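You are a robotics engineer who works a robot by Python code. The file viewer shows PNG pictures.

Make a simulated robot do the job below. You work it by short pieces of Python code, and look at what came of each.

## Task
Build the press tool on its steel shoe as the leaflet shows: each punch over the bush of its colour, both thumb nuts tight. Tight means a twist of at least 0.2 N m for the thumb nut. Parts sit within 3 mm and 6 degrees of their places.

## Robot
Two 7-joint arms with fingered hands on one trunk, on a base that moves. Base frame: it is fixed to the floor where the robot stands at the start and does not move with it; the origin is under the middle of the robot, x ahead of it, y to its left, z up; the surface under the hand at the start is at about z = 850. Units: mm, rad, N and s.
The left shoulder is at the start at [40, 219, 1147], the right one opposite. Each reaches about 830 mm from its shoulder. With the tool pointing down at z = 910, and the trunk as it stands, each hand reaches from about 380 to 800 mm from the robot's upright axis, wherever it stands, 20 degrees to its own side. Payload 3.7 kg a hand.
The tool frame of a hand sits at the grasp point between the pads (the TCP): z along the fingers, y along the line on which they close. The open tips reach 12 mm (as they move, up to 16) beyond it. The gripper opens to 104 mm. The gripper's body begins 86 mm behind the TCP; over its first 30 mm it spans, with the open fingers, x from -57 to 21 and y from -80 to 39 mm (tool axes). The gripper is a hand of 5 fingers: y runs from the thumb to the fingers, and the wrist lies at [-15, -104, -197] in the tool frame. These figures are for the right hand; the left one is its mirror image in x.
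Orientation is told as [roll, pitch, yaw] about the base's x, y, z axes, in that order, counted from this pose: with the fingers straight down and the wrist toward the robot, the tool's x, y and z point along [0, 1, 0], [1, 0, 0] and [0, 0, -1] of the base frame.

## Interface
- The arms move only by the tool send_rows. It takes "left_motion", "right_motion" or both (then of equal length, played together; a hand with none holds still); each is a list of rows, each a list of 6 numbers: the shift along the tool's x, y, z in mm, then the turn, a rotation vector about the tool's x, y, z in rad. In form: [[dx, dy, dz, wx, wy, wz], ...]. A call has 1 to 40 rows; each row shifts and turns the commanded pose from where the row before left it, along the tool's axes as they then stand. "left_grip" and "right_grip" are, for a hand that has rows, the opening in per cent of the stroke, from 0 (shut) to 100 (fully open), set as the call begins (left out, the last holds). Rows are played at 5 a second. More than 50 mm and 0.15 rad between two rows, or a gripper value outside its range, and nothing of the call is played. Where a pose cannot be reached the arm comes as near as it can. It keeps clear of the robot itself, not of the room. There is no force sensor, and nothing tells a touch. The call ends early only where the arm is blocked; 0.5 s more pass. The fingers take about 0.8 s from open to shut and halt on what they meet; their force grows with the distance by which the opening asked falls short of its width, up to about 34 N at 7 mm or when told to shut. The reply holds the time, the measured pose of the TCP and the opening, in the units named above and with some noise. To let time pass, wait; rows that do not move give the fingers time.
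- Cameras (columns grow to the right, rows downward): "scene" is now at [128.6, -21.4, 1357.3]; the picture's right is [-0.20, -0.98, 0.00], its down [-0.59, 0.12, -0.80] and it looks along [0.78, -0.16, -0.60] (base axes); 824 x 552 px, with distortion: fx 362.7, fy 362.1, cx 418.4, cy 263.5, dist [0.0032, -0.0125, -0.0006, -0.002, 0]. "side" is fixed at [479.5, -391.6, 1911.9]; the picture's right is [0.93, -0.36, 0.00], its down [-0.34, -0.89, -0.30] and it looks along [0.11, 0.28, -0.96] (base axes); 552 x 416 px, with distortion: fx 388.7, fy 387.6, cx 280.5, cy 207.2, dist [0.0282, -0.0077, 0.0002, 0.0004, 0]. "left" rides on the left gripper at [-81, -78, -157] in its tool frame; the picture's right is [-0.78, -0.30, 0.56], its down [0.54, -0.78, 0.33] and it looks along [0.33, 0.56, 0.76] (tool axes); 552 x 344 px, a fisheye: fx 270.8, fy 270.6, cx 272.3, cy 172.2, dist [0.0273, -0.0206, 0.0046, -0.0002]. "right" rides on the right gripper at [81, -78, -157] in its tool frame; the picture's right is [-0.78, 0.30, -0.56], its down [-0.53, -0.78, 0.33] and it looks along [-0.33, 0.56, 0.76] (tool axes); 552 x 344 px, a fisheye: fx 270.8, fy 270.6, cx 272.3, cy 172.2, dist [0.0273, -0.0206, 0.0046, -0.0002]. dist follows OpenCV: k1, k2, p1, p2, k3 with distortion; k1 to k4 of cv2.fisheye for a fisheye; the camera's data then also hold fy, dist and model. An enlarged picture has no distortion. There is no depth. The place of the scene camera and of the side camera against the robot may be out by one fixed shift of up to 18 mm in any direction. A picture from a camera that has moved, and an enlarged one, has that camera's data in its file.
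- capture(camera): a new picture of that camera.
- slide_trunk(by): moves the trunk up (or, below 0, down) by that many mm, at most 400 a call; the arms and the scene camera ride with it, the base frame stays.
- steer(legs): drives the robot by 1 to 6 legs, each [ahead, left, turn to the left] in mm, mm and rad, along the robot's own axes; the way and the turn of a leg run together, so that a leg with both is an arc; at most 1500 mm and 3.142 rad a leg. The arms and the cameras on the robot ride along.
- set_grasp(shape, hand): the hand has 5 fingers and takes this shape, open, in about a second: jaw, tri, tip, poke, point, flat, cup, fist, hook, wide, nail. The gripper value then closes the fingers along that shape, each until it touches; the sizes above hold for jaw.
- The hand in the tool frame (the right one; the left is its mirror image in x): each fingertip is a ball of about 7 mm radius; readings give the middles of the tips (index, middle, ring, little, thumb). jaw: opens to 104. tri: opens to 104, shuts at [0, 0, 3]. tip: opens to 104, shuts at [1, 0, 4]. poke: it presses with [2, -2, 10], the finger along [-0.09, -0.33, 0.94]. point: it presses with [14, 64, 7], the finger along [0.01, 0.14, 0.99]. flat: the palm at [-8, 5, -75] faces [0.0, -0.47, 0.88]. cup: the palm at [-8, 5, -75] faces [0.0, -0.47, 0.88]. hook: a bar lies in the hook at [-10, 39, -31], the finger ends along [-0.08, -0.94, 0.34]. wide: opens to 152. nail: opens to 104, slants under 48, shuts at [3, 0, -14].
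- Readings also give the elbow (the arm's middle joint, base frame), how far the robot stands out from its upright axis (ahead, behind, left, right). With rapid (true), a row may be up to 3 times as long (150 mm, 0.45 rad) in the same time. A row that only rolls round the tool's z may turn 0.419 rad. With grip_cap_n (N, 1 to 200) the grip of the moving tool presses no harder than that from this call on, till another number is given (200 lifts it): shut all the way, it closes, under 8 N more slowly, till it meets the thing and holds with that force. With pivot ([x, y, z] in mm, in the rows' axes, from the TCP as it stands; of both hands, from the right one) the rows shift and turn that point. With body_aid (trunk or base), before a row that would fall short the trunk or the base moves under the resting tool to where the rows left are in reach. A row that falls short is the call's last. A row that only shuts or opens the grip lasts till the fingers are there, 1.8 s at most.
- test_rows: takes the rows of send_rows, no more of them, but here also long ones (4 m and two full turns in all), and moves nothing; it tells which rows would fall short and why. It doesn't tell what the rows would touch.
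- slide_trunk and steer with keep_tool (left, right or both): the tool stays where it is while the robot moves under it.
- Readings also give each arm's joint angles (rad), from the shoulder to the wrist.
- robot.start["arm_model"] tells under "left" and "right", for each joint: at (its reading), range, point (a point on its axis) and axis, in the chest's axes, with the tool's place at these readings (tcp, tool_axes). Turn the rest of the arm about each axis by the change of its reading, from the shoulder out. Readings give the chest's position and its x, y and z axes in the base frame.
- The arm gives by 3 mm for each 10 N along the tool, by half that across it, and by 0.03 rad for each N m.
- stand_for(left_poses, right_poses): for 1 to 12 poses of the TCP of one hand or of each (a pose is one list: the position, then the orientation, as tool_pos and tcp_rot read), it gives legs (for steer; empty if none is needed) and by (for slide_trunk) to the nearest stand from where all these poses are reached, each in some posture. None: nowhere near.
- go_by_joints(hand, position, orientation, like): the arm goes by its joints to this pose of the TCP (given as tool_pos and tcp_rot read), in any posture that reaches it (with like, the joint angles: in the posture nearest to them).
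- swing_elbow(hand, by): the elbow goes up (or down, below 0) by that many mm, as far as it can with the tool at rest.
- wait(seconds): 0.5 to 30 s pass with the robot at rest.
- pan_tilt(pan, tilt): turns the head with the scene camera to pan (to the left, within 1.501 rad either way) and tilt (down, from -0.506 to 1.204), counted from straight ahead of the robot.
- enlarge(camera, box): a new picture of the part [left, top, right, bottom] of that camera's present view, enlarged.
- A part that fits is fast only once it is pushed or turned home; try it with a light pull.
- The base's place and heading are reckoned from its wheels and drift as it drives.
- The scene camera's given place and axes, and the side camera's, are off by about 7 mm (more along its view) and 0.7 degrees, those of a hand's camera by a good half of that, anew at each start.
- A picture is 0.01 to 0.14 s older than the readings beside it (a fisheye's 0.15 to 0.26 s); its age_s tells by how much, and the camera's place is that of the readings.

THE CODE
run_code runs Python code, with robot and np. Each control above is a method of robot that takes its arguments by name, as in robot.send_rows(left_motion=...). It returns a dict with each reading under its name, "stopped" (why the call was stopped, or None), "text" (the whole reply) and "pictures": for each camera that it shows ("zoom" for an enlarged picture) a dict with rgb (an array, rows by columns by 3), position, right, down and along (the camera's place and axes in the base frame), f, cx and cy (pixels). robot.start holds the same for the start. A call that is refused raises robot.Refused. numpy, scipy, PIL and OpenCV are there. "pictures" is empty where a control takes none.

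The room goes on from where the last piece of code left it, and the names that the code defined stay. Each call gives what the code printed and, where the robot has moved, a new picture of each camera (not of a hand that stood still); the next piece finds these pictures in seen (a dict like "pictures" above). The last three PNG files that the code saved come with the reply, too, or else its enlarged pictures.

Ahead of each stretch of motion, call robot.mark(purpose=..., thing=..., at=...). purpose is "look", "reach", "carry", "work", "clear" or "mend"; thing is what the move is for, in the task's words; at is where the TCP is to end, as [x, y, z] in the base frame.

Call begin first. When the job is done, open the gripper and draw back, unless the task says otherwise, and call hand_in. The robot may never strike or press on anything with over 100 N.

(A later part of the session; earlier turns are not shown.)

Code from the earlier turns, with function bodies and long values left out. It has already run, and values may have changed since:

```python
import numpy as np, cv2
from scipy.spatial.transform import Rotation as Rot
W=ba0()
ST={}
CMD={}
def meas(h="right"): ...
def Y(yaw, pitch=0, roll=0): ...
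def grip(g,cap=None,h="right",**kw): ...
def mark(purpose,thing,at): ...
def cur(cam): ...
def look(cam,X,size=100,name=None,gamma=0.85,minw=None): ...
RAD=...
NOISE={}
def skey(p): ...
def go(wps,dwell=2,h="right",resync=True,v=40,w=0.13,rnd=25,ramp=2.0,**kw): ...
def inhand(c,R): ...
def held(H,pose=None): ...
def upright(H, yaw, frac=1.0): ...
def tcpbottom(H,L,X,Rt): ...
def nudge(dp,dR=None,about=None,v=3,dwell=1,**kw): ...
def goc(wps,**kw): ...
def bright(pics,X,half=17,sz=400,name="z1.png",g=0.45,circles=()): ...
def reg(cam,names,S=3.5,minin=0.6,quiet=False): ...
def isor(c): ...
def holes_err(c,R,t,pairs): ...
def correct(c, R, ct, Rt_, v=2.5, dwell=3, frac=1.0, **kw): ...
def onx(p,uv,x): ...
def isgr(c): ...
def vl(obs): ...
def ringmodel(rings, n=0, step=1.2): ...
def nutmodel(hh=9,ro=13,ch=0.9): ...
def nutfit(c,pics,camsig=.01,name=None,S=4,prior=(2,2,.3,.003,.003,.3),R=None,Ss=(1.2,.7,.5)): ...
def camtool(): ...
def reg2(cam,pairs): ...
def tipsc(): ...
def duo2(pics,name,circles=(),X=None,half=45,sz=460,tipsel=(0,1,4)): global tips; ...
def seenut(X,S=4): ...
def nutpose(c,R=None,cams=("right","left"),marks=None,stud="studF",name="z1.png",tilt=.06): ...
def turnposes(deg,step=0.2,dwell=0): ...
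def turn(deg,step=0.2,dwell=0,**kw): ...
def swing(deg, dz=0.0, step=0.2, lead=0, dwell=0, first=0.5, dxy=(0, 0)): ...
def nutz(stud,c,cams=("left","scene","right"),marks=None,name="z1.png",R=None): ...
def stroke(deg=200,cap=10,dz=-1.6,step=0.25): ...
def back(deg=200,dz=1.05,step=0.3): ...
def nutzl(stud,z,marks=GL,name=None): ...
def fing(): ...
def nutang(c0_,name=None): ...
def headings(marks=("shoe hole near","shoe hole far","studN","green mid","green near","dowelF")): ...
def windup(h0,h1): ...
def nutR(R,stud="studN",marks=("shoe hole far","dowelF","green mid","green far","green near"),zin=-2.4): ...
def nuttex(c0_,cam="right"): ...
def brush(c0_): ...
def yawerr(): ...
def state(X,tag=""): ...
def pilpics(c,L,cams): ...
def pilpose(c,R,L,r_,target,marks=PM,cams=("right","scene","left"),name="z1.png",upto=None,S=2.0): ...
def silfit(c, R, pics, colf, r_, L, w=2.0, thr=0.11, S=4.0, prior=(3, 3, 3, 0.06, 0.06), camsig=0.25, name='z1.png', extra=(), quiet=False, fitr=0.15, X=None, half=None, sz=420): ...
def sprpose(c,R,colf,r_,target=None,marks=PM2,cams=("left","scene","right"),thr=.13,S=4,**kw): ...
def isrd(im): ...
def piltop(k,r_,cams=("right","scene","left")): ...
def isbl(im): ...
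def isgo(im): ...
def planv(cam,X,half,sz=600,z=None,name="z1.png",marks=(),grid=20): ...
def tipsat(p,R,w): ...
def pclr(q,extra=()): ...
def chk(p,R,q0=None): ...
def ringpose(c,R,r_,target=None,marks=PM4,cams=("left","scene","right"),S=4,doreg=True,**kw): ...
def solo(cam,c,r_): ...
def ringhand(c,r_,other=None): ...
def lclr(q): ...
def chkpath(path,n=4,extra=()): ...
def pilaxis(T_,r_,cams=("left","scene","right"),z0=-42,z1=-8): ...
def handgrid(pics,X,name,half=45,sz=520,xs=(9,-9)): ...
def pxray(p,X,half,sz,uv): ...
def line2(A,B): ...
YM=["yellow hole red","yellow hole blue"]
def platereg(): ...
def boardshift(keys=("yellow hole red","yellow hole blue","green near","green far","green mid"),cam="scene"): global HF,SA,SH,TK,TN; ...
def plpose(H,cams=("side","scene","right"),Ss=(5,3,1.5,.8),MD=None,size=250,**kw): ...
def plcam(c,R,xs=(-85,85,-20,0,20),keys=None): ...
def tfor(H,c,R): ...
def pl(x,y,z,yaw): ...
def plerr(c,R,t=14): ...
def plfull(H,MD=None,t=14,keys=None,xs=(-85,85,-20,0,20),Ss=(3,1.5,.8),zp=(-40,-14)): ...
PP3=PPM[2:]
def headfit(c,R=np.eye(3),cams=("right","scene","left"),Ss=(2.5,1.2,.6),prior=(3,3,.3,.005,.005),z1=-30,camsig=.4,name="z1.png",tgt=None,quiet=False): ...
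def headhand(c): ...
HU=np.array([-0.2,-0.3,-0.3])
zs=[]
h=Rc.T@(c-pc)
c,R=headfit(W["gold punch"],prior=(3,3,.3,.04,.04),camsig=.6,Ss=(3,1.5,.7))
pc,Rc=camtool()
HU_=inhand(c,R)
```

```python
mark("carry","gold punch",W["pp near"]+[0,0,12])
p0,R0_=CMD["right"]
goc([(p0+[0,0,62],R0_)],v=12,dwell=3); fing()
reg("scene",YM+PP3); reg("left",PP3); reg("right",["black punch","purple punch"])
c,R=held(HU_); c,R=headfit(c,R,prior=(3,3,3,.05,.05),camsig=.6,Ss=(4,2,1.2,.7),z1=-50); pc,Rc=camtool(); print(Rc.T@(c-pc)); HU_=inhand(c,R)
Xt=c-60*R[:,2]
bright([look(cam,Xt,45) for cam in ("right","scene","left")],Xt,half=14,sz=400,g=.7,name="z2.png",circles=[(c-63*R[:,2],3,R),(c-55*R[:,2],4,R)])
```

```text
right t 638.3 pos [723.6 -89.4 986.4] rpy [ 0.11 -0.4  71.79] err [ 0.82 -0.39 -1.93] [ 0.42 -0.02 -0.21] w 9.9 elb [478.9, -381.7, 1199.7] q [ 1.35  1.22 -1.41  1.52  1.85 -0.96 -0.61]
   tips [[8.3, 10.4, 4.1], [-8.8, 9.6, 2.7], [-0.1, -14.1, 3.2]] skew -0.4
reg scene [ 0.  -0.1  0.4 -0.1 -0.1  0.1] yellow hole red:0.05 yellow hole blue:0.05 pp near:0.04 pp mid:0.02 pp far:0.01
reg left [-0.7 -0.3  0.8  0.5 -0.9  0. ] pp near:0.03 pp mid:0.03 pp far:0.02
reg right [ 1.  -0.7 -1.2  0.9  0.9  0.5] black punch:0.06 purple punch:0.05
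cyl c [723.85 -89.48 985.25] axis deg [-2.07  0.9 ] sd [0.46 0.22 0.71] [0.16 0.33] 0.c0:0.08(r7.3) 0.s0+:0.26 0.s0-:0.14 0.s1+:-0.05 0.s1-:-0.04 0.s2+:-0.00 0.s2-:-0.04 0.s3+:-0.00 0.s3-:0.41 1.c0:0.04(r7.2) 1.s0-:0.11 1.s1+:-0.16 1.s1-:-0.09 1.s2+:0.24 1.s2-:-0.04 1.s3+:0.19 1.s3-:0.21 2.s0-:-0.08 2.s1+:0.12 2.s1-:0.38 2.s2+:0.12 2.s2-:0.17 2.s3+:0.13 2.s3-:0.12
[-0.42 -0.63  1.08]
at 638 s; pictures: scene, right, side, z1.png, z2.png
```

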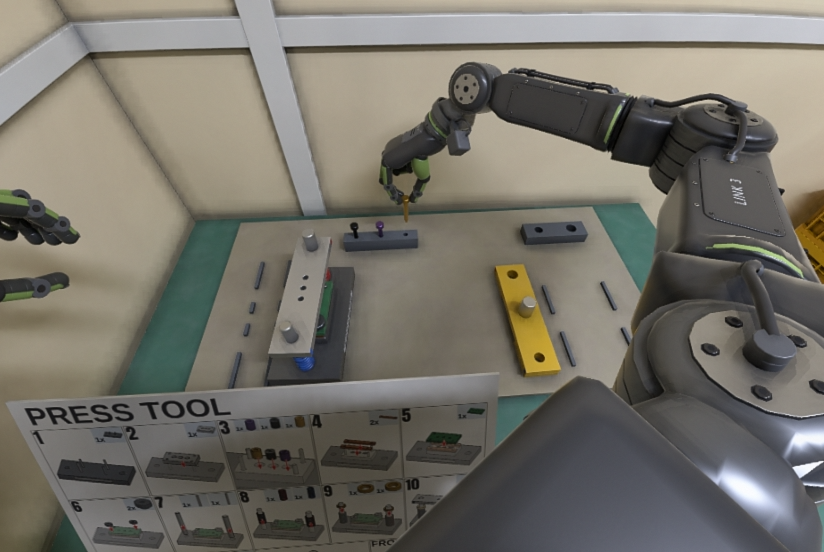

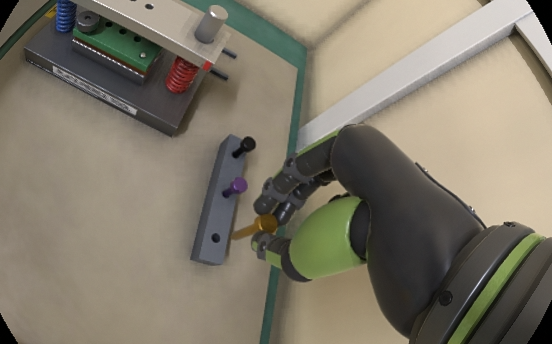

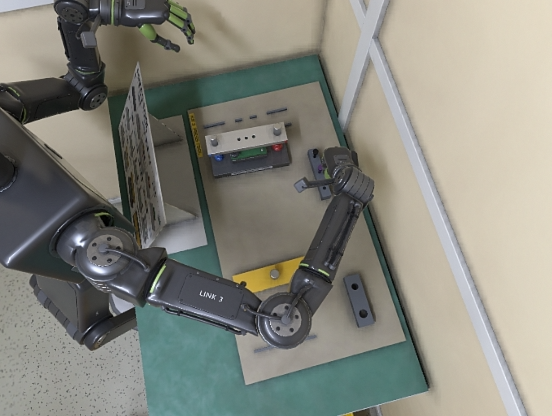

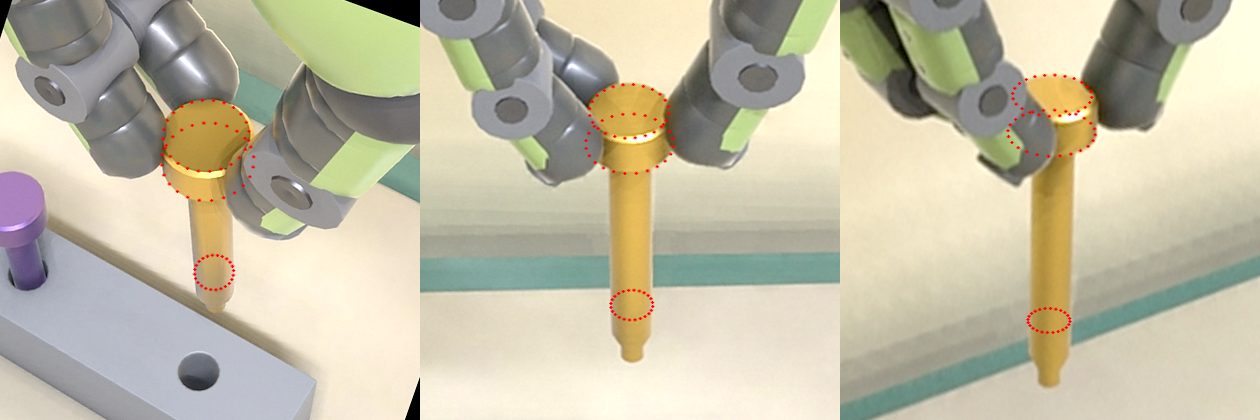

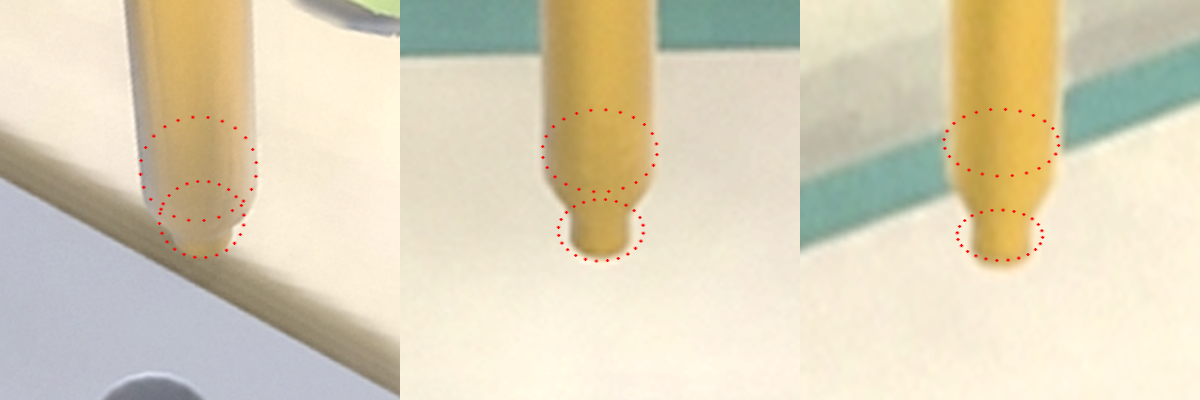

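```python
LP=64.
def topunch(H,key,yaw=84,via=(615,10,1062.)):
    Tg=W[key]; Rt=upright(H,yaw,frac=.8)
    path=[(np.array(via),Y((yaw+72)/2)),(tcpbottom(H,LP,Tg+[0,0,26],Rt),Rt),(tcpbottom(H,LP,Tg+[0,0,8],Rt),Rt)]
    return path
def punchpose(H,key,marks,z1=-50,Ss=(4,2,1.2,.7)):
    reg("scene",YM+marks); reg("left",marks); reg("right",marks)
    c,R=held(H); c,R=headfit(c,R,prior=(3,3,3,.05,.05),camsig=.3,Ss=Ss,z1=z1,tgt=W[key],quiet=True); pc,Rc=camtool()
    b=c-LP*R[:,2]; at=c-R[:,2]*(c[2]-W[key][2])/R[2,2]
    print("  top",c,"in hand",Rc.T@(c-pc),"tilt",np.degrees(R[:2,2]),"point-hole",b-W[key],"axis at plate",(at-W[key])[:2]); return c,R,b,inhand(c,R)
path=topunch(HU_,"pp near"); chkpath(path)
go(path,v=30,rnd=18,dwell=4); fing()
c,R,b,HU_=punchpose(HU_,"pp near",["pp mid","pp far","thin top"])
```

```text
[ 615.   10. 1062.] leaflet,wall,thin,thick,..,left,ik [107.  73. 141.  26. 205.  -0.] [ 1.49  1.15 -1.4   1.93  1.66 -1.03 -0.14]
[ 544.  102. 1059.] leaflet,wall,thin,thick,..,left,ik [ 99. 170.  74.  29. 110.  -0.] [ 1.5   0.91 -1.43  2.01  1.54 -1.02  0.11]
[ 544.  102. 1041.] leaflet,wall,thin,thick,..,left,ik [ 98. 193.  66.  78. 113.  -0.] [ 1.47  0.91 -1.45  2.01  1.5  -0.98  0.11]
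right t 641.8 pos [ 544.5  102.5 1039.1] rpy [ 1.95 -0.11 83.88] err [ 0.12  0.93 -1.89] [-0.36  0.1  -0.11] w 9.9 elb [529.8, -296.3, 1216.6] q [ 1.52  0.9  -1.47  2.    1.53 -1.    0.13]
   tips [[8.3, 10.4, 4.1], [-9.1, 9.9, 2.9], [-0.1, -14.1, 3.2]] skew -0.7
reg scene [-0.1 -0.1  0.4 -0.3 -0.   0.1] yellow hole red:0.05 yellow hole blue:0.05 pp mid:0.02 pp far:0.06 thin top:0.05
reg left [-0.3 -0.8  0.  -1.4 -2.8 -0.5] pp far:0.06 pp mid:0.02 thin top:0.06
reg right [ 0.8 -0.6  0.9 -0.6 -0.   1.9] pp mid:0.08 thin top:0.06 pp far:0.06
  top [ 545.09  104.71 1039.  ] in hand [-0.33 -0.75 -0.66] tilt [-0.69  0.43] point-hole [0.75 2.87 7.17] axis at plate [0.83 2.82]
at 642 s; pictures: scene, right, side, z1.png
```

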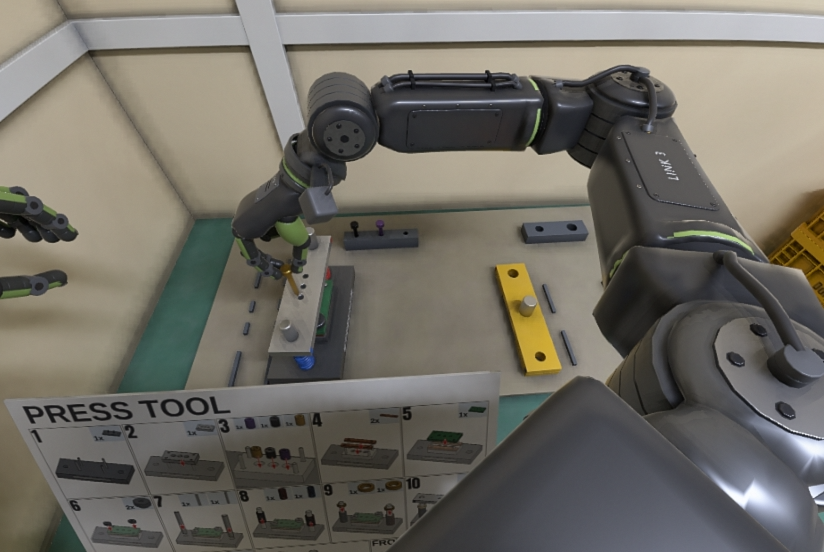

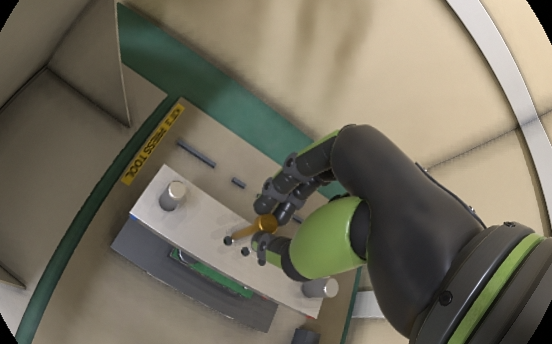

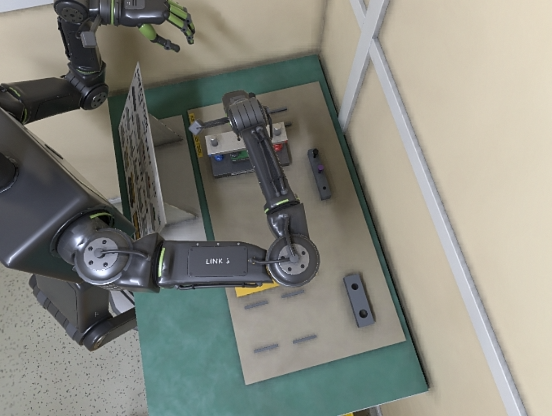

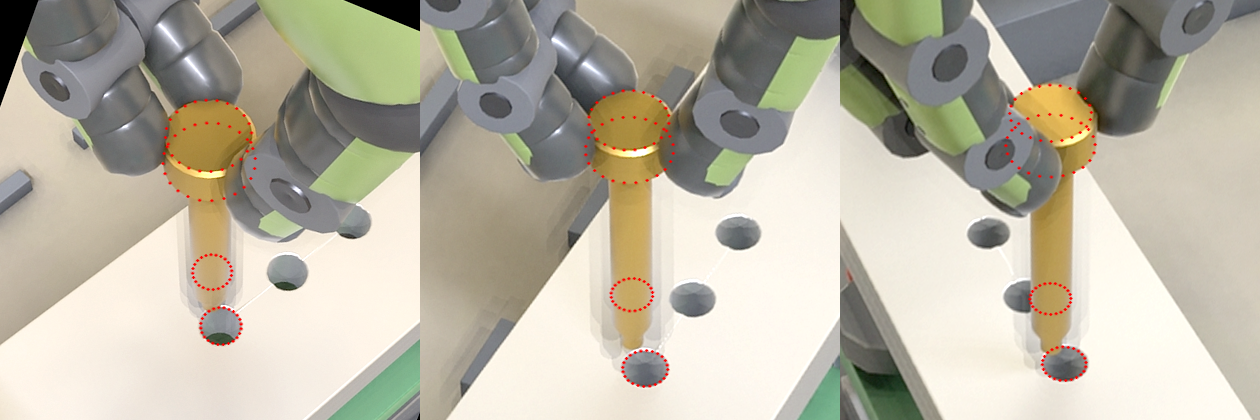

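```python
e=b-W["pp near"]
nudge([-e[0]*.8,-e[1]*.8,-(e[2]-1.2)],v=2.5,dwell=3)
c,R,b,HU_=punchpose(HU_,"pp near",["pp mid","pp far","thin top"])
```

```text
right t 643.2 pos [ 544.2  100.5 1034.5] rpy [ 1.95 -0.06 83.82] err [ 0.41  1.23 -0.52] [-0.42  0.1  -0.17] w 9.9 elb [528.6, -297.9, 1213.7] q [ 1.51  0.91 -1.47  2.01  1.52 -0.99  0.12]
reg scene [ 0.  -0.3  0.6 -0.5 -0.2  0. ] yellow hole red:0.06 yellow hole blue:0.04 pp mid:0.10 pp far:0.09 thin top:0.27
reg left [-0.3 -0.9  0.1 -1.5 -2.6 -0.6] pp mid:0.04 pp far:0.08 thin top:0.06
reg right [ 1.6 -1.3  0.1 -0.7  0.3  2.2] pp mid:0.06 thin top:0.07
  top [ 545.66  101.66 1034.19] in hand [-0.2  -0.78 -0.48] tilt [-0.41  0.3 ] point-hole [ 0.99 -0.03  2.35] axis at plate [ 1.01 -0.05]
at 643 s; pictures: scene, right, side, z1.png
```

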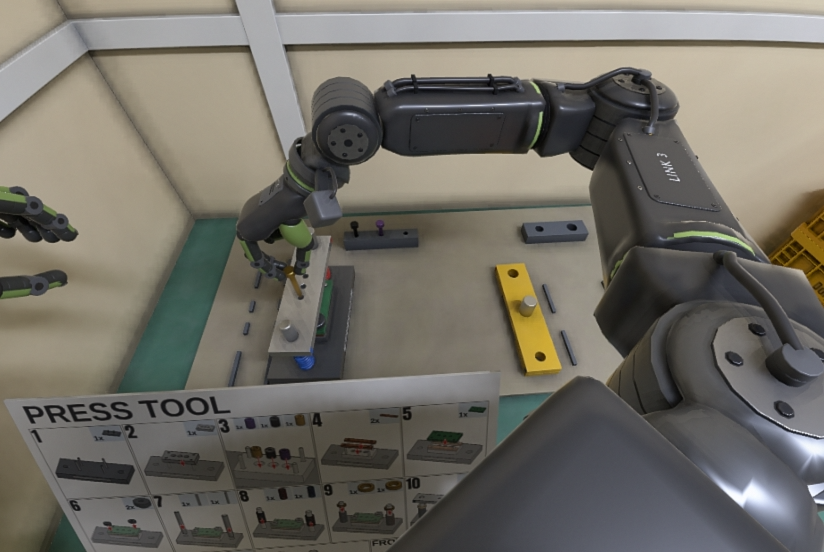

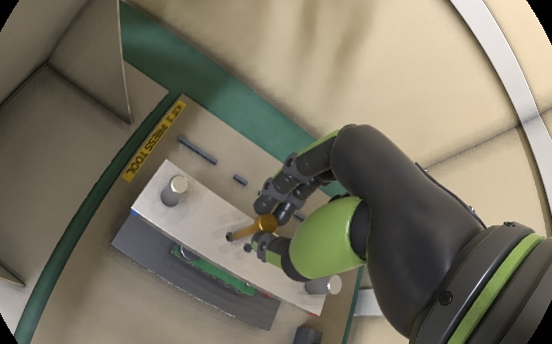

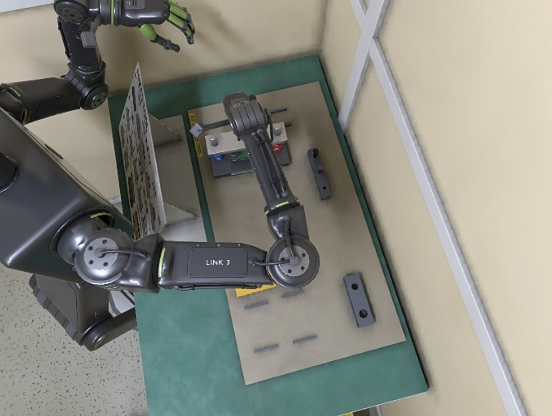

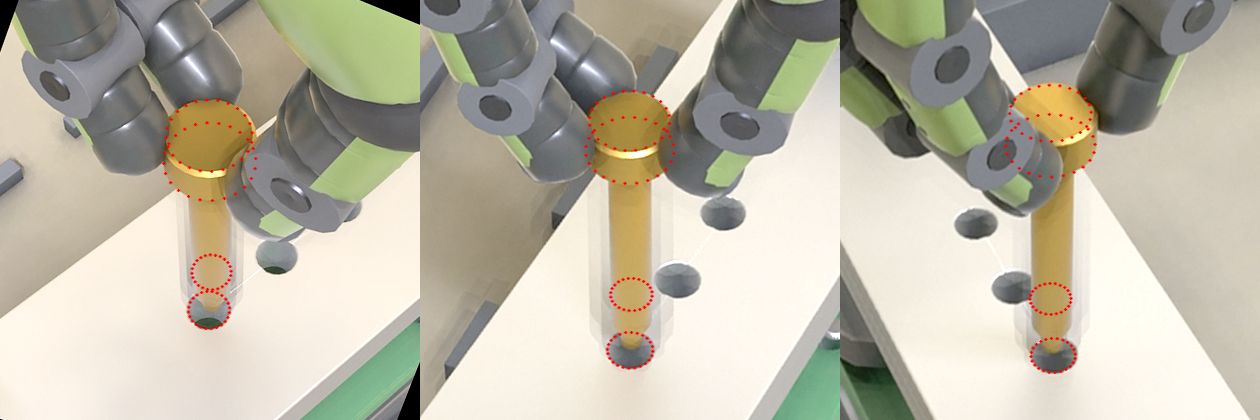

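```python
p0,R0_=CMD["right"]; dR=Rot.from_rotvec([0,np.radians(1.0),0]).as_matrix()
goc([(p0+[-.8,0,-4],R0_),(p0+[-.8,0,-16],R0_),(p0+[-.5,0,-42],dR@R0_)],v=5,rnd=2,ramp=1,dwell=3); fing()
c,R,b,HU_=punchpose(HU_,"pp near",["pp mid","pp far","thin top"],z1=-24,Ss=(3,1.5,.7)); print(W["green near"],b-W["green near"])
Xg=W["green near"]+[0,0,8]
bright([look(cam,Xg,70) for cam in ("left","scene","right","side")],Xg,half=25,sz=360,g=.5,name="z2.png",circles=[(W["green near"],4.6),(b,2)])
```

```text
right t 645.9 pos [544.2 101.4 993.1] rpy [ 2.98 -0.11 83.82] err [0.91 2.13 0.08] [-0.25  0.12 -0.16] w 10.0 elb [525.7, -300.6, 1193.4] q [ 1.42  0.91 -1.5   2.    1.46 -0.92  0.1 ]
   tips [[8.8, 10.3, 4.4], [-8.2, 9.8, 4.2], [-0.1, -14.1, 3.2]] skew 0.9
reg scene [ 0.  -0.2  0.4 -0.3 -0.1  0.7] yellow hole red:0.05 yellow hole blue:0.05 thin top:0.01
reg left [-0.4 -0.5  0.6  0.4 -0.6 -0.2] thin top:0.01
reg right [ 1.4 -0.8  0.3  0.3  0.5  0.1] thin top:0.01
  top [543.24 102.25 993.64] in hand [ 1.49 -1.13 -1.37] tilt [-0.43  2.49] point-hole [ -1.4   -1.89 -38.13] axis at plate [-1.69 -0.23]
[543.55 101.28 920.13] [ 0.17 -1.8   9.58]
at 646 s; pictures: scene, right, side, z1.png, z2.png
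```

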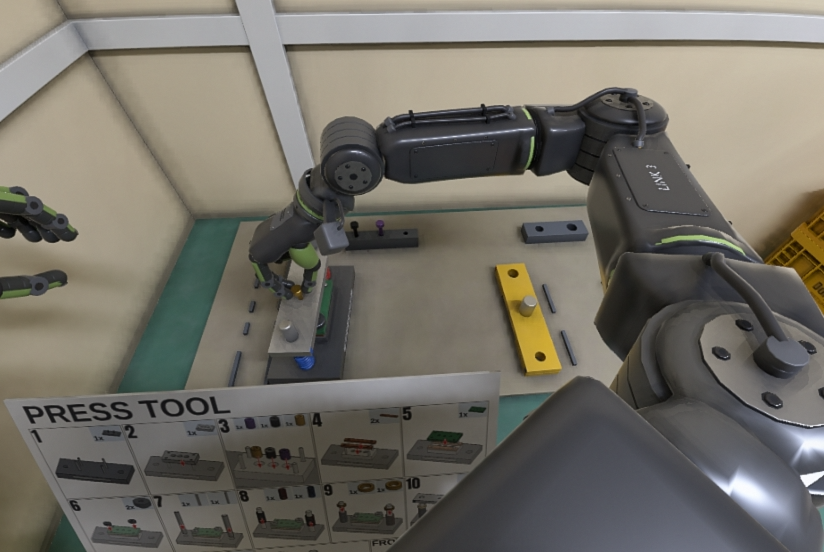

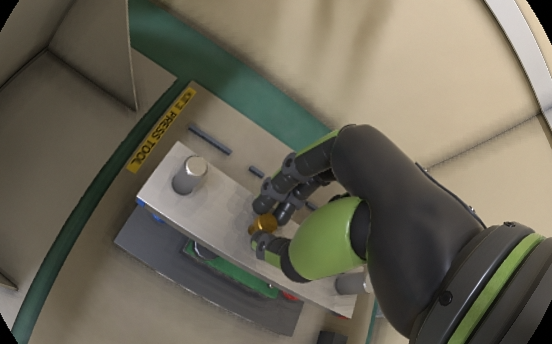

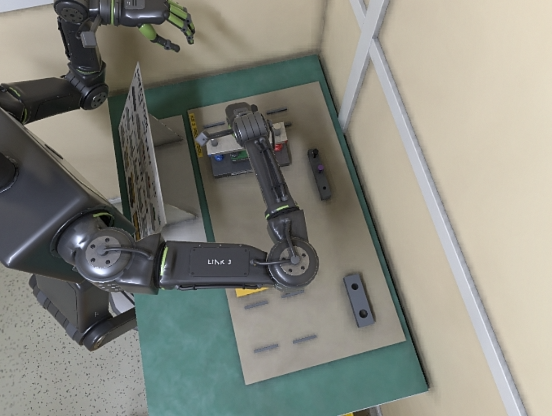

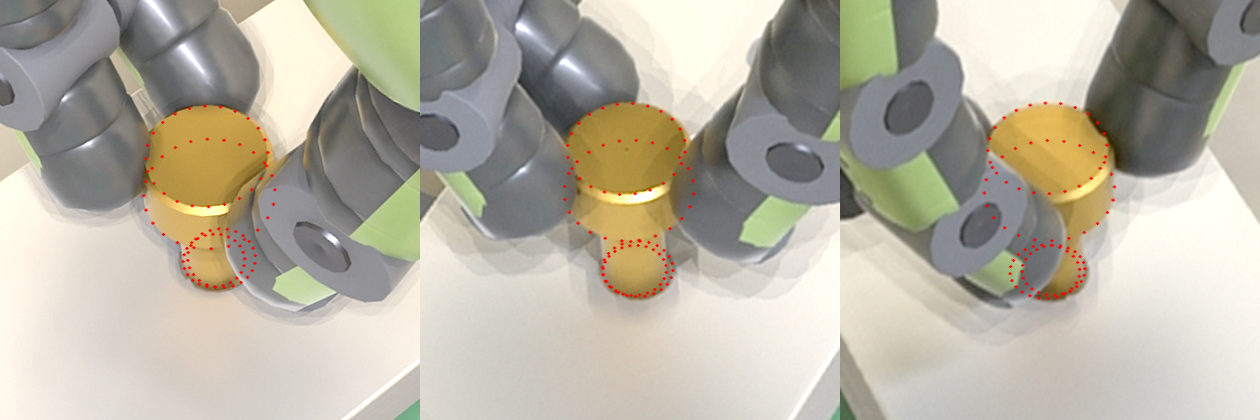

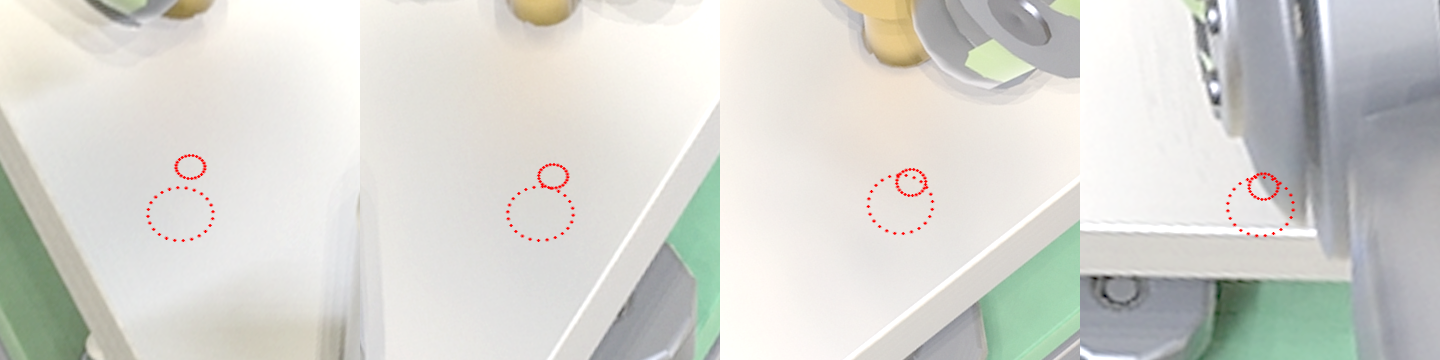

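```python
nudge([0.2,-0.8,-12.5],v=3,dwell=2); fing()
NOISE.pop(skey(cur("right")),None)
c,R=held(HU_); c,R=headfit(c,R,cams=("right",),prior=(2,2,1,.01,.01),camsig=.01,z1=-17,quiet=True,name=None); pc,Rc=camtool(); print(c,Rc.T@(c-pc))
mark("clear","gold punch",meas()[0]+[0,0,45])
grip(25,20)
reg("scene",YM+["thin top"]); reg("left",["thin top"]); reg("right",["thin top"])
Xh=W["pp near"]+[0,0,8]
bright([look(cam,Xh,50) for cam in ("right","scene","left")],Xh,half=20,sz=400,g=.7,circles=[(Xh,7.2),(Xh-[0,0,8],8)])
```

```text
right t 648.3 pos [544.5  99.6 981.2] rpy [ 2.98 -0.11 83.82] err [1.01 1.13 0.68] [-0.25  0.12 -0.16] w 10.0 elb [527.1, -300.5, 1189.1] q [ 1.4   0.92 -1.51  1.99  1.44 -0.89  0.09]
   tips [[8.8, 10.3, 4.4], [-8.2, 9.8, 4.2], [-0.1, -14.1, 3.2]] skew 0.9
[546.21 101.05 980.89] [-0.85  1.22 -1.78]
right t 649.6 pos [544.8  99.2 981.2] rpy [ 2.98 -0.11 83.82] err [1.31 0.73 0.68] [-0.25  0.12 -0.16] w 26.3 elb [527.1, -300.5, 1189.1] q [ 1.4   0.92 -1.51  1.99  1.44 -0.89  0.09]
reg scene [-0.  -0.3  0.3 -0.3 -0.2  0.7] yellow hole red:0.06 yellow hole blue:0.05 thin top:0.02
reg left [-0.4 -0.5  0.6  0.4 -0.6 -0.2] thin top:0.01
reg right [ 1.2 -1.   0.2  0.4  0.5  0.1] thin top:0.01
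at 650 s; pictures: scene, right, side, z1.png
```

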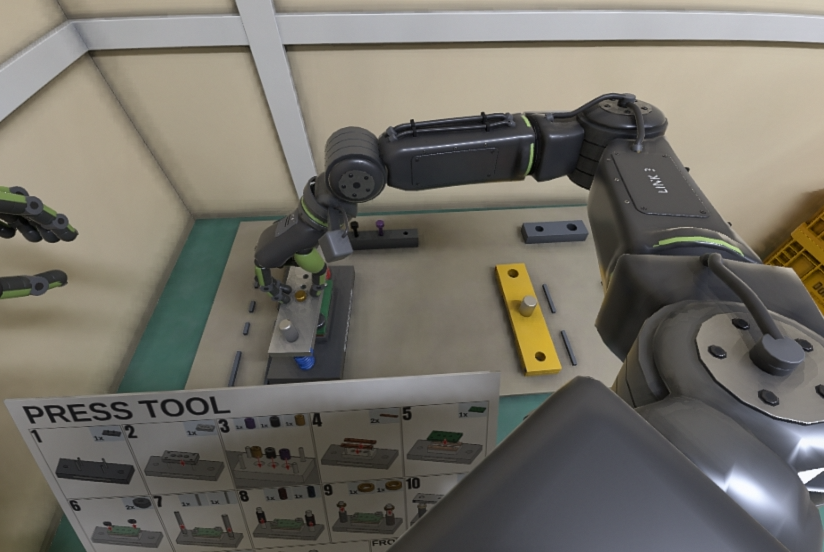

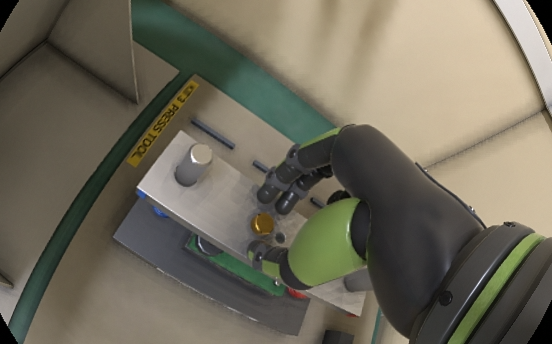

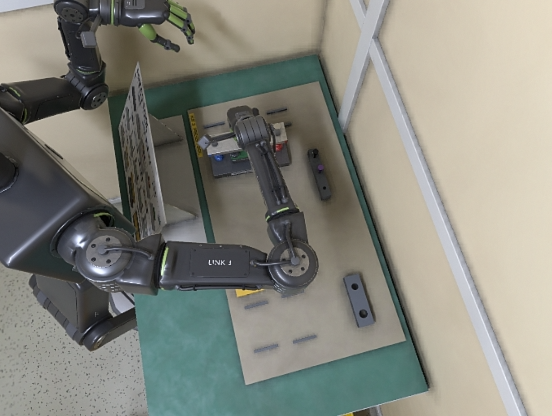

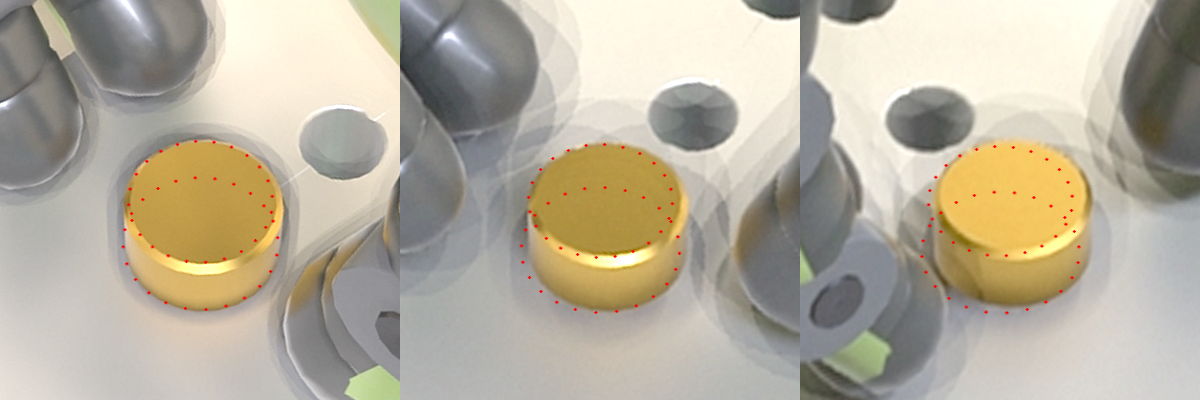

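```python
W["purple punch"][2]=W["black punch"][2]=923.0
def hoverpunch(key,thing,marks):
    p,R_=meas(); Rk=Y(72); tk=W[key]-Rk@HU+[-0.8,-0.8,1.2]
    mark("reach",thing,tk)
    path=[(p+[0,0,52],R_),(np.array([625,15,1030.]),Y(78)),(tk+[-8,4,60],Rk),(tk+[0,0,22],Rk)]
    go(path,v=34,rnd=15,dwell=3); fing()
    return seehead(key,marks)
def seehead(key,marks):
    reg("scene",YM+["thin top"]); reg("right",marks); pc,Rc=camtool(); c=W[key]; h=Rc.T@(c-pc); print("head in hand",h,pc,meas()[0])
    duo2([look(cam,c,80) for cam in ("right","scene","left")],"z2.png",circles=[(c,7.2)],X=c,half=35,sz=420); return h,Rc
HU=np.array([0.0,-0.5,0.0])
h,Rc=hoverpunch("purple punch","purple punch",["purple punch","black punch"])
```

```text
right t 653.1 pos [728.1 -37.6 943.6] rpy [ 0.17 -0.06 72.08] err [-0.69  0.31 -2.6 ] [0.11 0.15 0.08] w 26.3 elb [503.3, -346.9, 1186.4] q [ 1.3   1.07 -1.46  1.46  1.77 -0.85 -0.54]
   tips [[8.7, 20.3, 3.7], [-8.2, 20.6, 4.1], [-0.2, -21.4, 2.8]] skew 0.6
reg scene [ 0.  -0.5  0.1 -0.5 -0.2  1.2] yellow hole red:0.06 yellow hole blue:0.05 thin top:0.03
reg right [-0.1 -1.4  0.3  0.5  0.5  1.1] purple punch:0.06 black punch:0.06
head in hand [-3.19 -2.85 19.34] [727.33 -33.95 942.35] [728.1 -37.6 943.6]
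at 653 s; pictures: scene, right, side, z2.png
```

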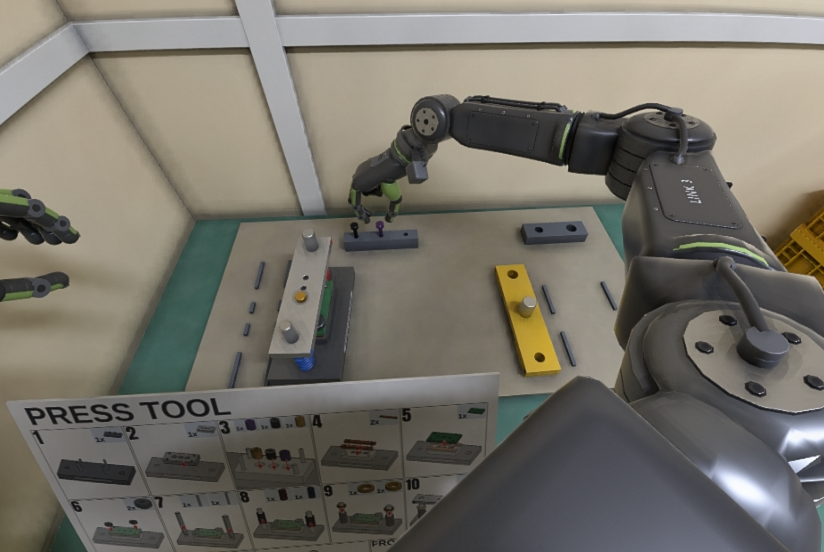

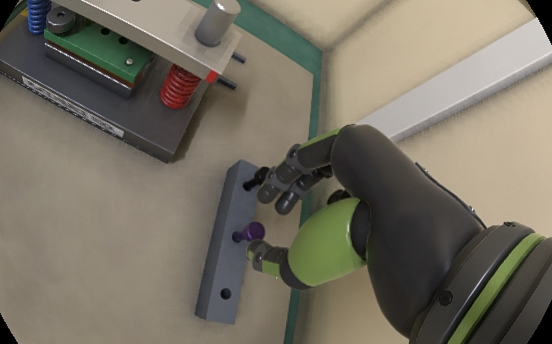

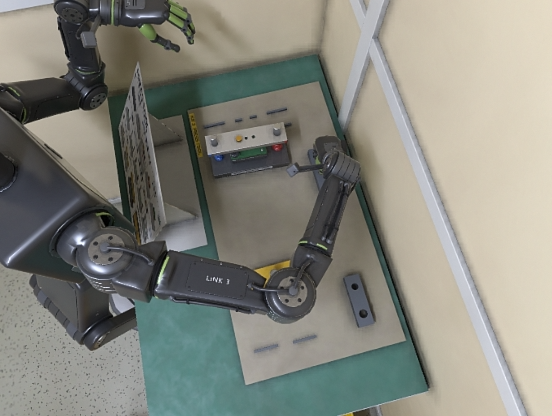

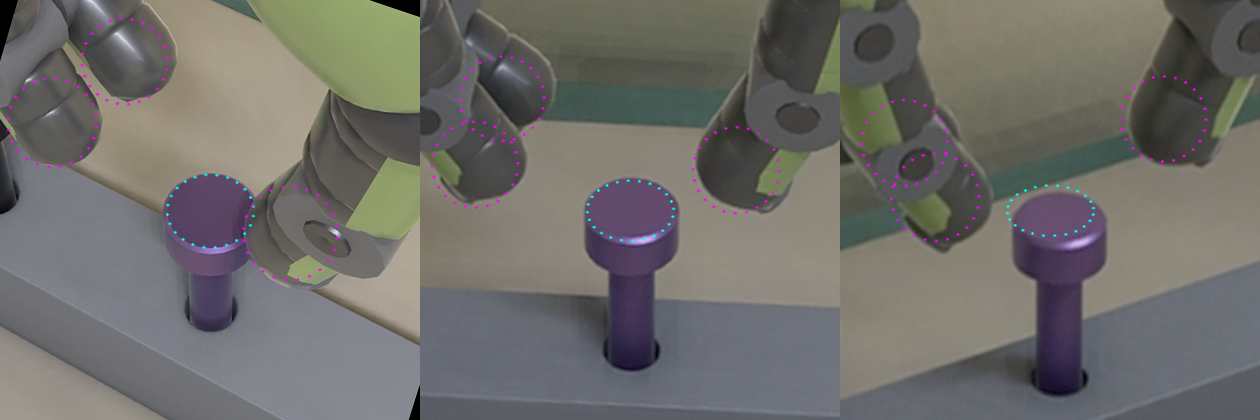

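```python
def sink(h,Rc,k=.8):
    d=Rc@(h-HU); d[:2]*=k; p0,R0_=CMD["right"]
    goc([(p0+[d[0],d[1],-7],R0_),(p0+d,R0_)],v=5,rnd=2,ramp=1,dwell=3)
sink(h,Rc); h,Rc=seehead("purple punch",["purple punch"])
```

```text
right t 655.0 pos [729.6 -40.9 926. ] rpy [ 0.17 -0.06 72.08] err [-0.99 -0.46 -0.85] [0.11 0.15 0.08] w 26.3 elb [501.9, -346.2, 1176.1] q [ 1.26  1.06 -1.45  1.44  1.78 -0.83 -0.58]
reg scene [ 0.  -0.5  0.2 -0.5 -0.2  1.2] yellow hole red:0.06 yellow hole blue:0.05 thin top:0.03
reg right [ 0.6 -1.   0.2  0.5  0.3 -0.1] purple punch:0.01
head in hand [0.93 0.58 1.45] [730.14 -38.43 924.44] [729.6 -40.9 926. ]
at 655 s; pictures: scene, right, side, z2.png
```

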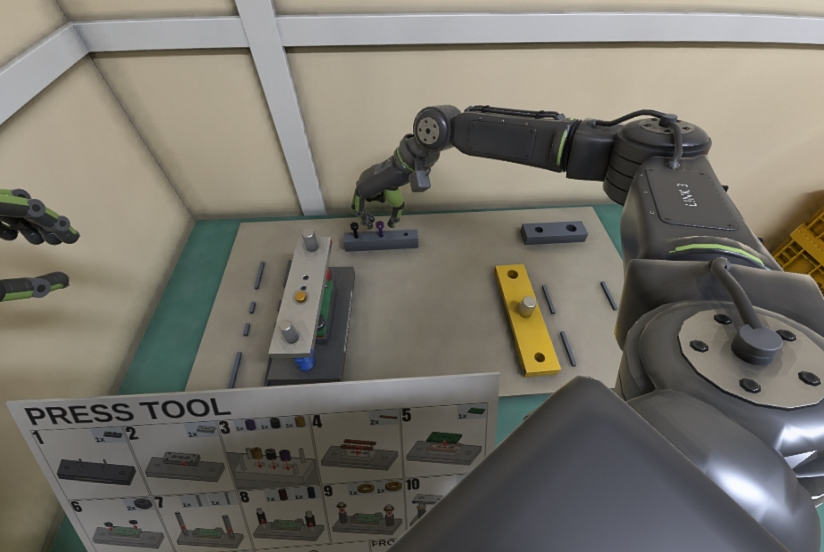

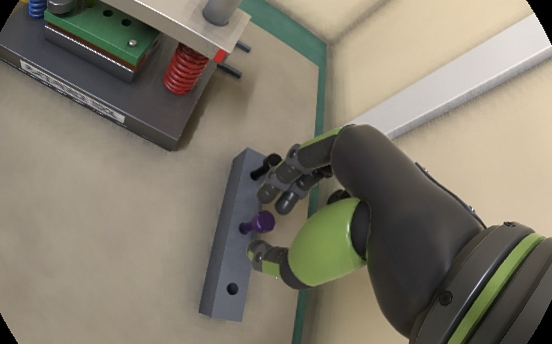

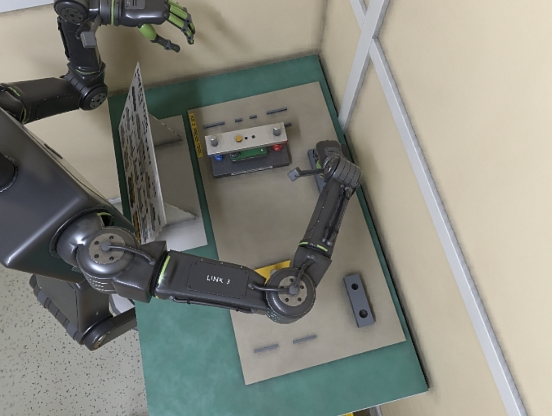

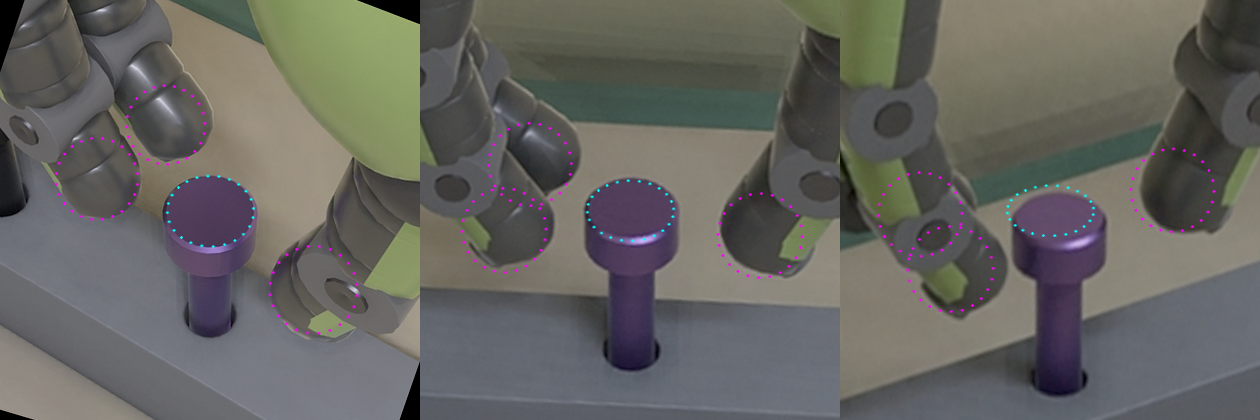

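```python
nudge(Rc@np.array([0.5,0.6,1.7]),v=1.5,dwell=1)
grip(0,6); fing()
assert 7<ST["right_grip_width"]<15
mark("carry","purple punch",W["pp far"]+[0,0,12])
p0,R0_=CMD["right"]
goc([(p0+[0,0,62],R0_)],v=12,dwell=3); fing()
reg("scene",YM+["thin top"]); reg("left",["pp mid","pp far"]); reg("right",["black punch"])
c,R=held((np.array([0,-1,0.]),np.diag([-1,1,-1.]))); R=np.eye(3)
c,R=headfit(c,R,prior=(3,3,3,.05,.05),camsig=.6,Ss=(5,3,2,1.2,.7),z1=-50); pc,Rc=camtool(); print(Rc.T@(c-pc)); HU_=inhand(c,R)
```

```text
right t 655.9 pos [732.3 -40.7 924.5] rpy [ 0.17 -0.06 72.08] err [ 2.   -0.99 -0.65] [0.11 0.15 0.08] w 26.3 elb [501.2, -342.7, 1176.1] q [ 1.26  1.06 -1.45  1.42  1.79 -0.82 -0.59]
right t 657.2 pos [732.4 -40.8 924.5] rpy [ 0.17 -0.06 72.08] err [ 2.1  -1.09 -0.65] [0.11 0.15 0.08] w 8.2 elb [501.2, -342.7, 1176.1] q [ 1.26  1.06 -1.45  1.42  1.79 -0.82 -0.59]
   tips [[9.2, 11.5, 3.6], [-8.8, 7.4, 3.2], [-0.1, -14.9, 2.8]] skew 0.7
right t 659.6 pos [730.3 -39.9 985.4] rpy [ 0.17 -0.06 72.08] err [ 0.   -0.19 -1.75] [0.11 0.15 0.08] w 5.8 elb [502.1, -349.0, 1198.0] q [ 1.36  1.09 -1.4   1.48  1.77 -0.95 -0.51]
   tips [[9.7, 9.6, 5.5], [-7.8, 7.3, 3.1], [-1.3, -14.1, 3.1]] skew 5.7
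reg scene [ 0.  -0.5  0.2 -0.5 -0.2  1.2] yellow hole red:0.07 yellow hole blue:0.05 thin top:0.03
reg left [-1.1 -0.5  0.7  0.6 -1.5 -0.2] pp mid:0.01 pp far:0.02
reg right no marks
cyl c [729.69 -37.75 981.66] axis deg [-1.13  0.05] sd [0.54 0.26 0.89] [0.18 0.4 ] 0.c0:0.05(r7.4) 0.s0+:0.58 0.s0-:0.33 0.s1+:-0.02 0.s1-:0.04 0.s2+:0.03 0.s2-:-0.01 0.s3+:0.02 0.s3-:0.05 1.s0-:0.05 1.s1+:0.09 1.s1-:0.01 1.s2+:0.05 1.s2-:0.11 1.s3-:-0.05 2.s0+:-0.73 2.s0-:-0.16 2.s1+:0.09 2.s1-:0.82 2.s2+:0.09 2.s2-:0.36 2.s3+:0.15 2.s3-:0.05
[ 1.39 -0.49  1.98]
at 660 s; pictures: scene, right, side, z1.png
```

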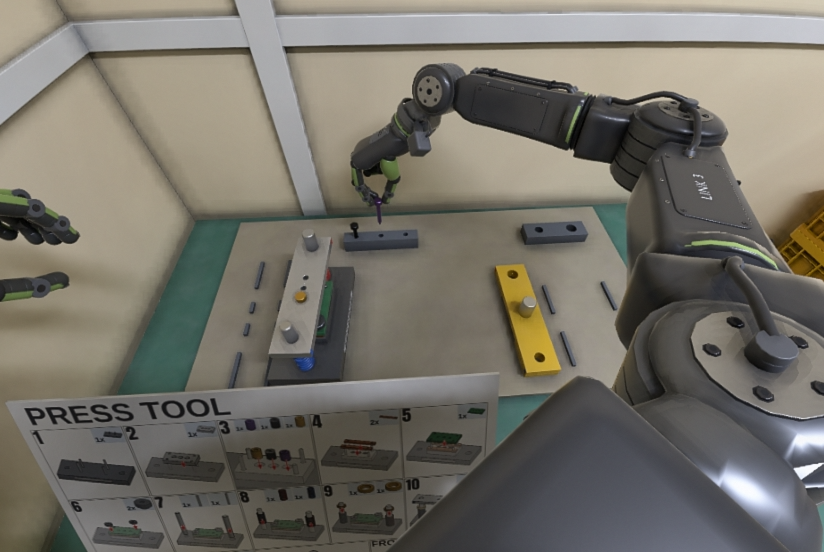

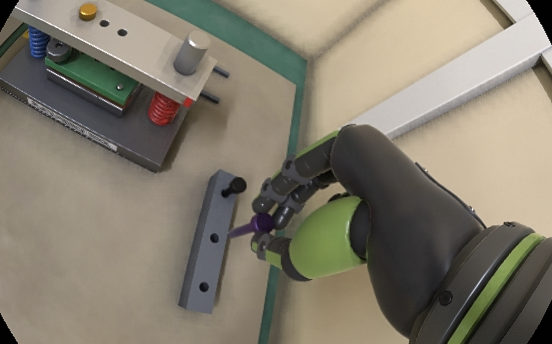

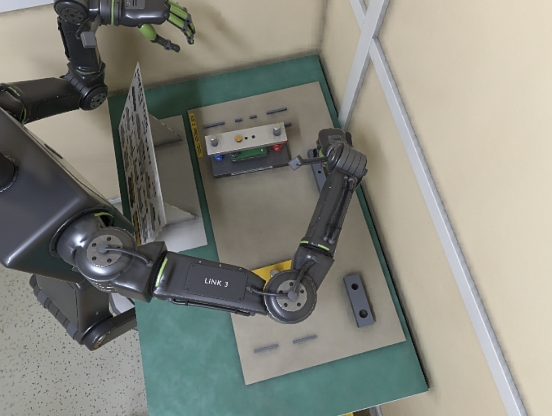

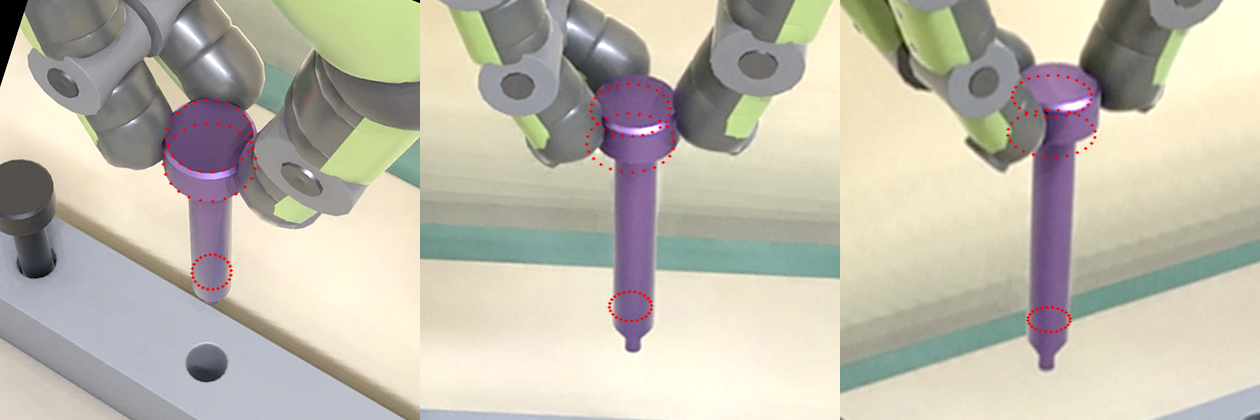

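```python
c=c+[-1,-0.8,2]
c,R=headfit(c,R,prior=(2,2,1,.05,.05),camsig=.8,Ss=(1.5,1,.7),z1=-50,name=None)
W["tmp"]=c; RAD["tmp"]=7.2; reg("right",["tmp"]); pc,Rc=camtool(); print(Rc.T@(c-pc)); HU_=inhand(c,R)
for t_ in np.array(ST["right_fingertips"])[[0,1,4]]: v=R.T@(pc+Rc@t_-c); print("tip r,z",np.hypot(*v[:2]).round(1),v[2].round(1))
duo2([look(cam,c,60) for cam in ("right","scene","left")],"z1.png",circles=[(c,7.2)],X=c-[0,0,4],half=25,sz=460)
```

```text
cyl c [729.49 -37.9  982.15] axis deg [-1.56 -0.12] sd [0.47 0.24 0.74] [0.19 0.41] 0.c0:0.05(r7.4) 0.s0+:0.58 0.s0-:0.38 0.s1+:-0.01 0.s1-:0.04 0.s2+:-0.02 0.s2-:-0.01 0.s3+:0.02 0.s3-:-0.00 1.s0-:0.13 1.s1+:0.08 1.s1-:0.03 1.s2+:0.04 1.s2-:0.01 1.s3-:-0.05 2.s0+:-0.88 2.s0-:-0.17 2.s1+:0.11 2.s1-:0.59 2.s2+:0.09 2.s2-:0.26 2.s3+:0.17 2.s3-:0.08
reg right no marks
[ 1.54 -0.69  1.49]
tip r,z 13.2 -3.9
tip r,z 12.2 -1.9
tip r,z 13.7 -1.6
at 660 s; pictures: z1.png
```

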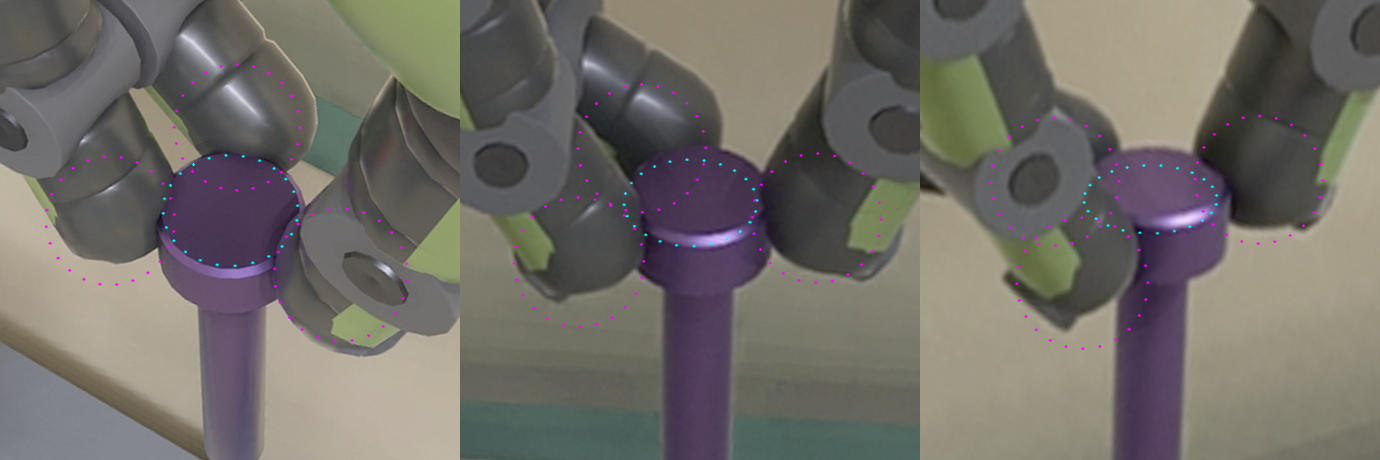

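```python
HU_=(HU_[0]+[0,-.5,-1.5],HU_[1])
path=topunch(HU_,"pp far",via=(640,10,1062.)); chkpath(path)
go(path,v=30,rnd=18,dwell=4); fing()
W["gold head"]=W["pp near"]+[0,-.3,8]; RAD["gold head"]=7.2
c,R,b,HU_=punchpose(HU_,"pp far",["pp mid","thin top"])
```

```text
[ 640.   10. 1062.] leaflet,wall,thin,thick,..,left,ik [104.  65. 164.  29. 215.  -0.] [ 1.48  1.12 -1.39  1.82  1.69 -1.05 -0.22]
[ 585.   93. 1060.] leaflet,wall,thin,thick,..,left,ik [ 99. 142. 105.  27. 126.  -0.] [ 1.5   0.91 -1.42  1.87  1.61 -1.04 -0.04]
[ 585.   93. 1042.] leaflet,wall,thin,thick,..,left,ik [ 98. 179.  99.  48. 129.  -0.] [ 1.47  0.91 -1.43  1.87  1.58 -1.01 -0.05]
right t 662.7 pos [ 584.7   92.7 1042.2] rpy [ 1.09  0.46 84.17] err [-0.73 -0.39  0.58] [-0.05 -0.21  0.16] w 6.8 elb [530.7, -297.3, 1217.8] q [ 1.51  0.91 -1.44  1.88  1.6  -1.02 -0.04]
   tips [[9.7, 9.6, 5.5], [-7.8, 7.3, 3.1], [-0.6, -14.4, 3.7]] skew 3.9
reg scene [ 0.3 -0.   0.1  0.1 -0.8  0.8] yellow hole red:0.07 yellow hole blue:0.04 pp mid:0.29 thin top:0.15
reg left [-0.3 -0.7 -1.7 -0.1 -6.8 -0.7] pp mid:0.07 thin top:0.07
reg right [ 3.  -0.3 -1.4  0.5  1.  -0.9] pp mid:0.04 thin top:0.04
  top [ 583.38   93.82 1041.21] in hand [ 2.26 -1.36  1.48] tilt [-2.57  2.68] point-hole [ 1.74 -3.63  9.46] axis at plate [ 2.17 -4.07]
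at 663 s; pictures: scene, right, side, z1.png
```

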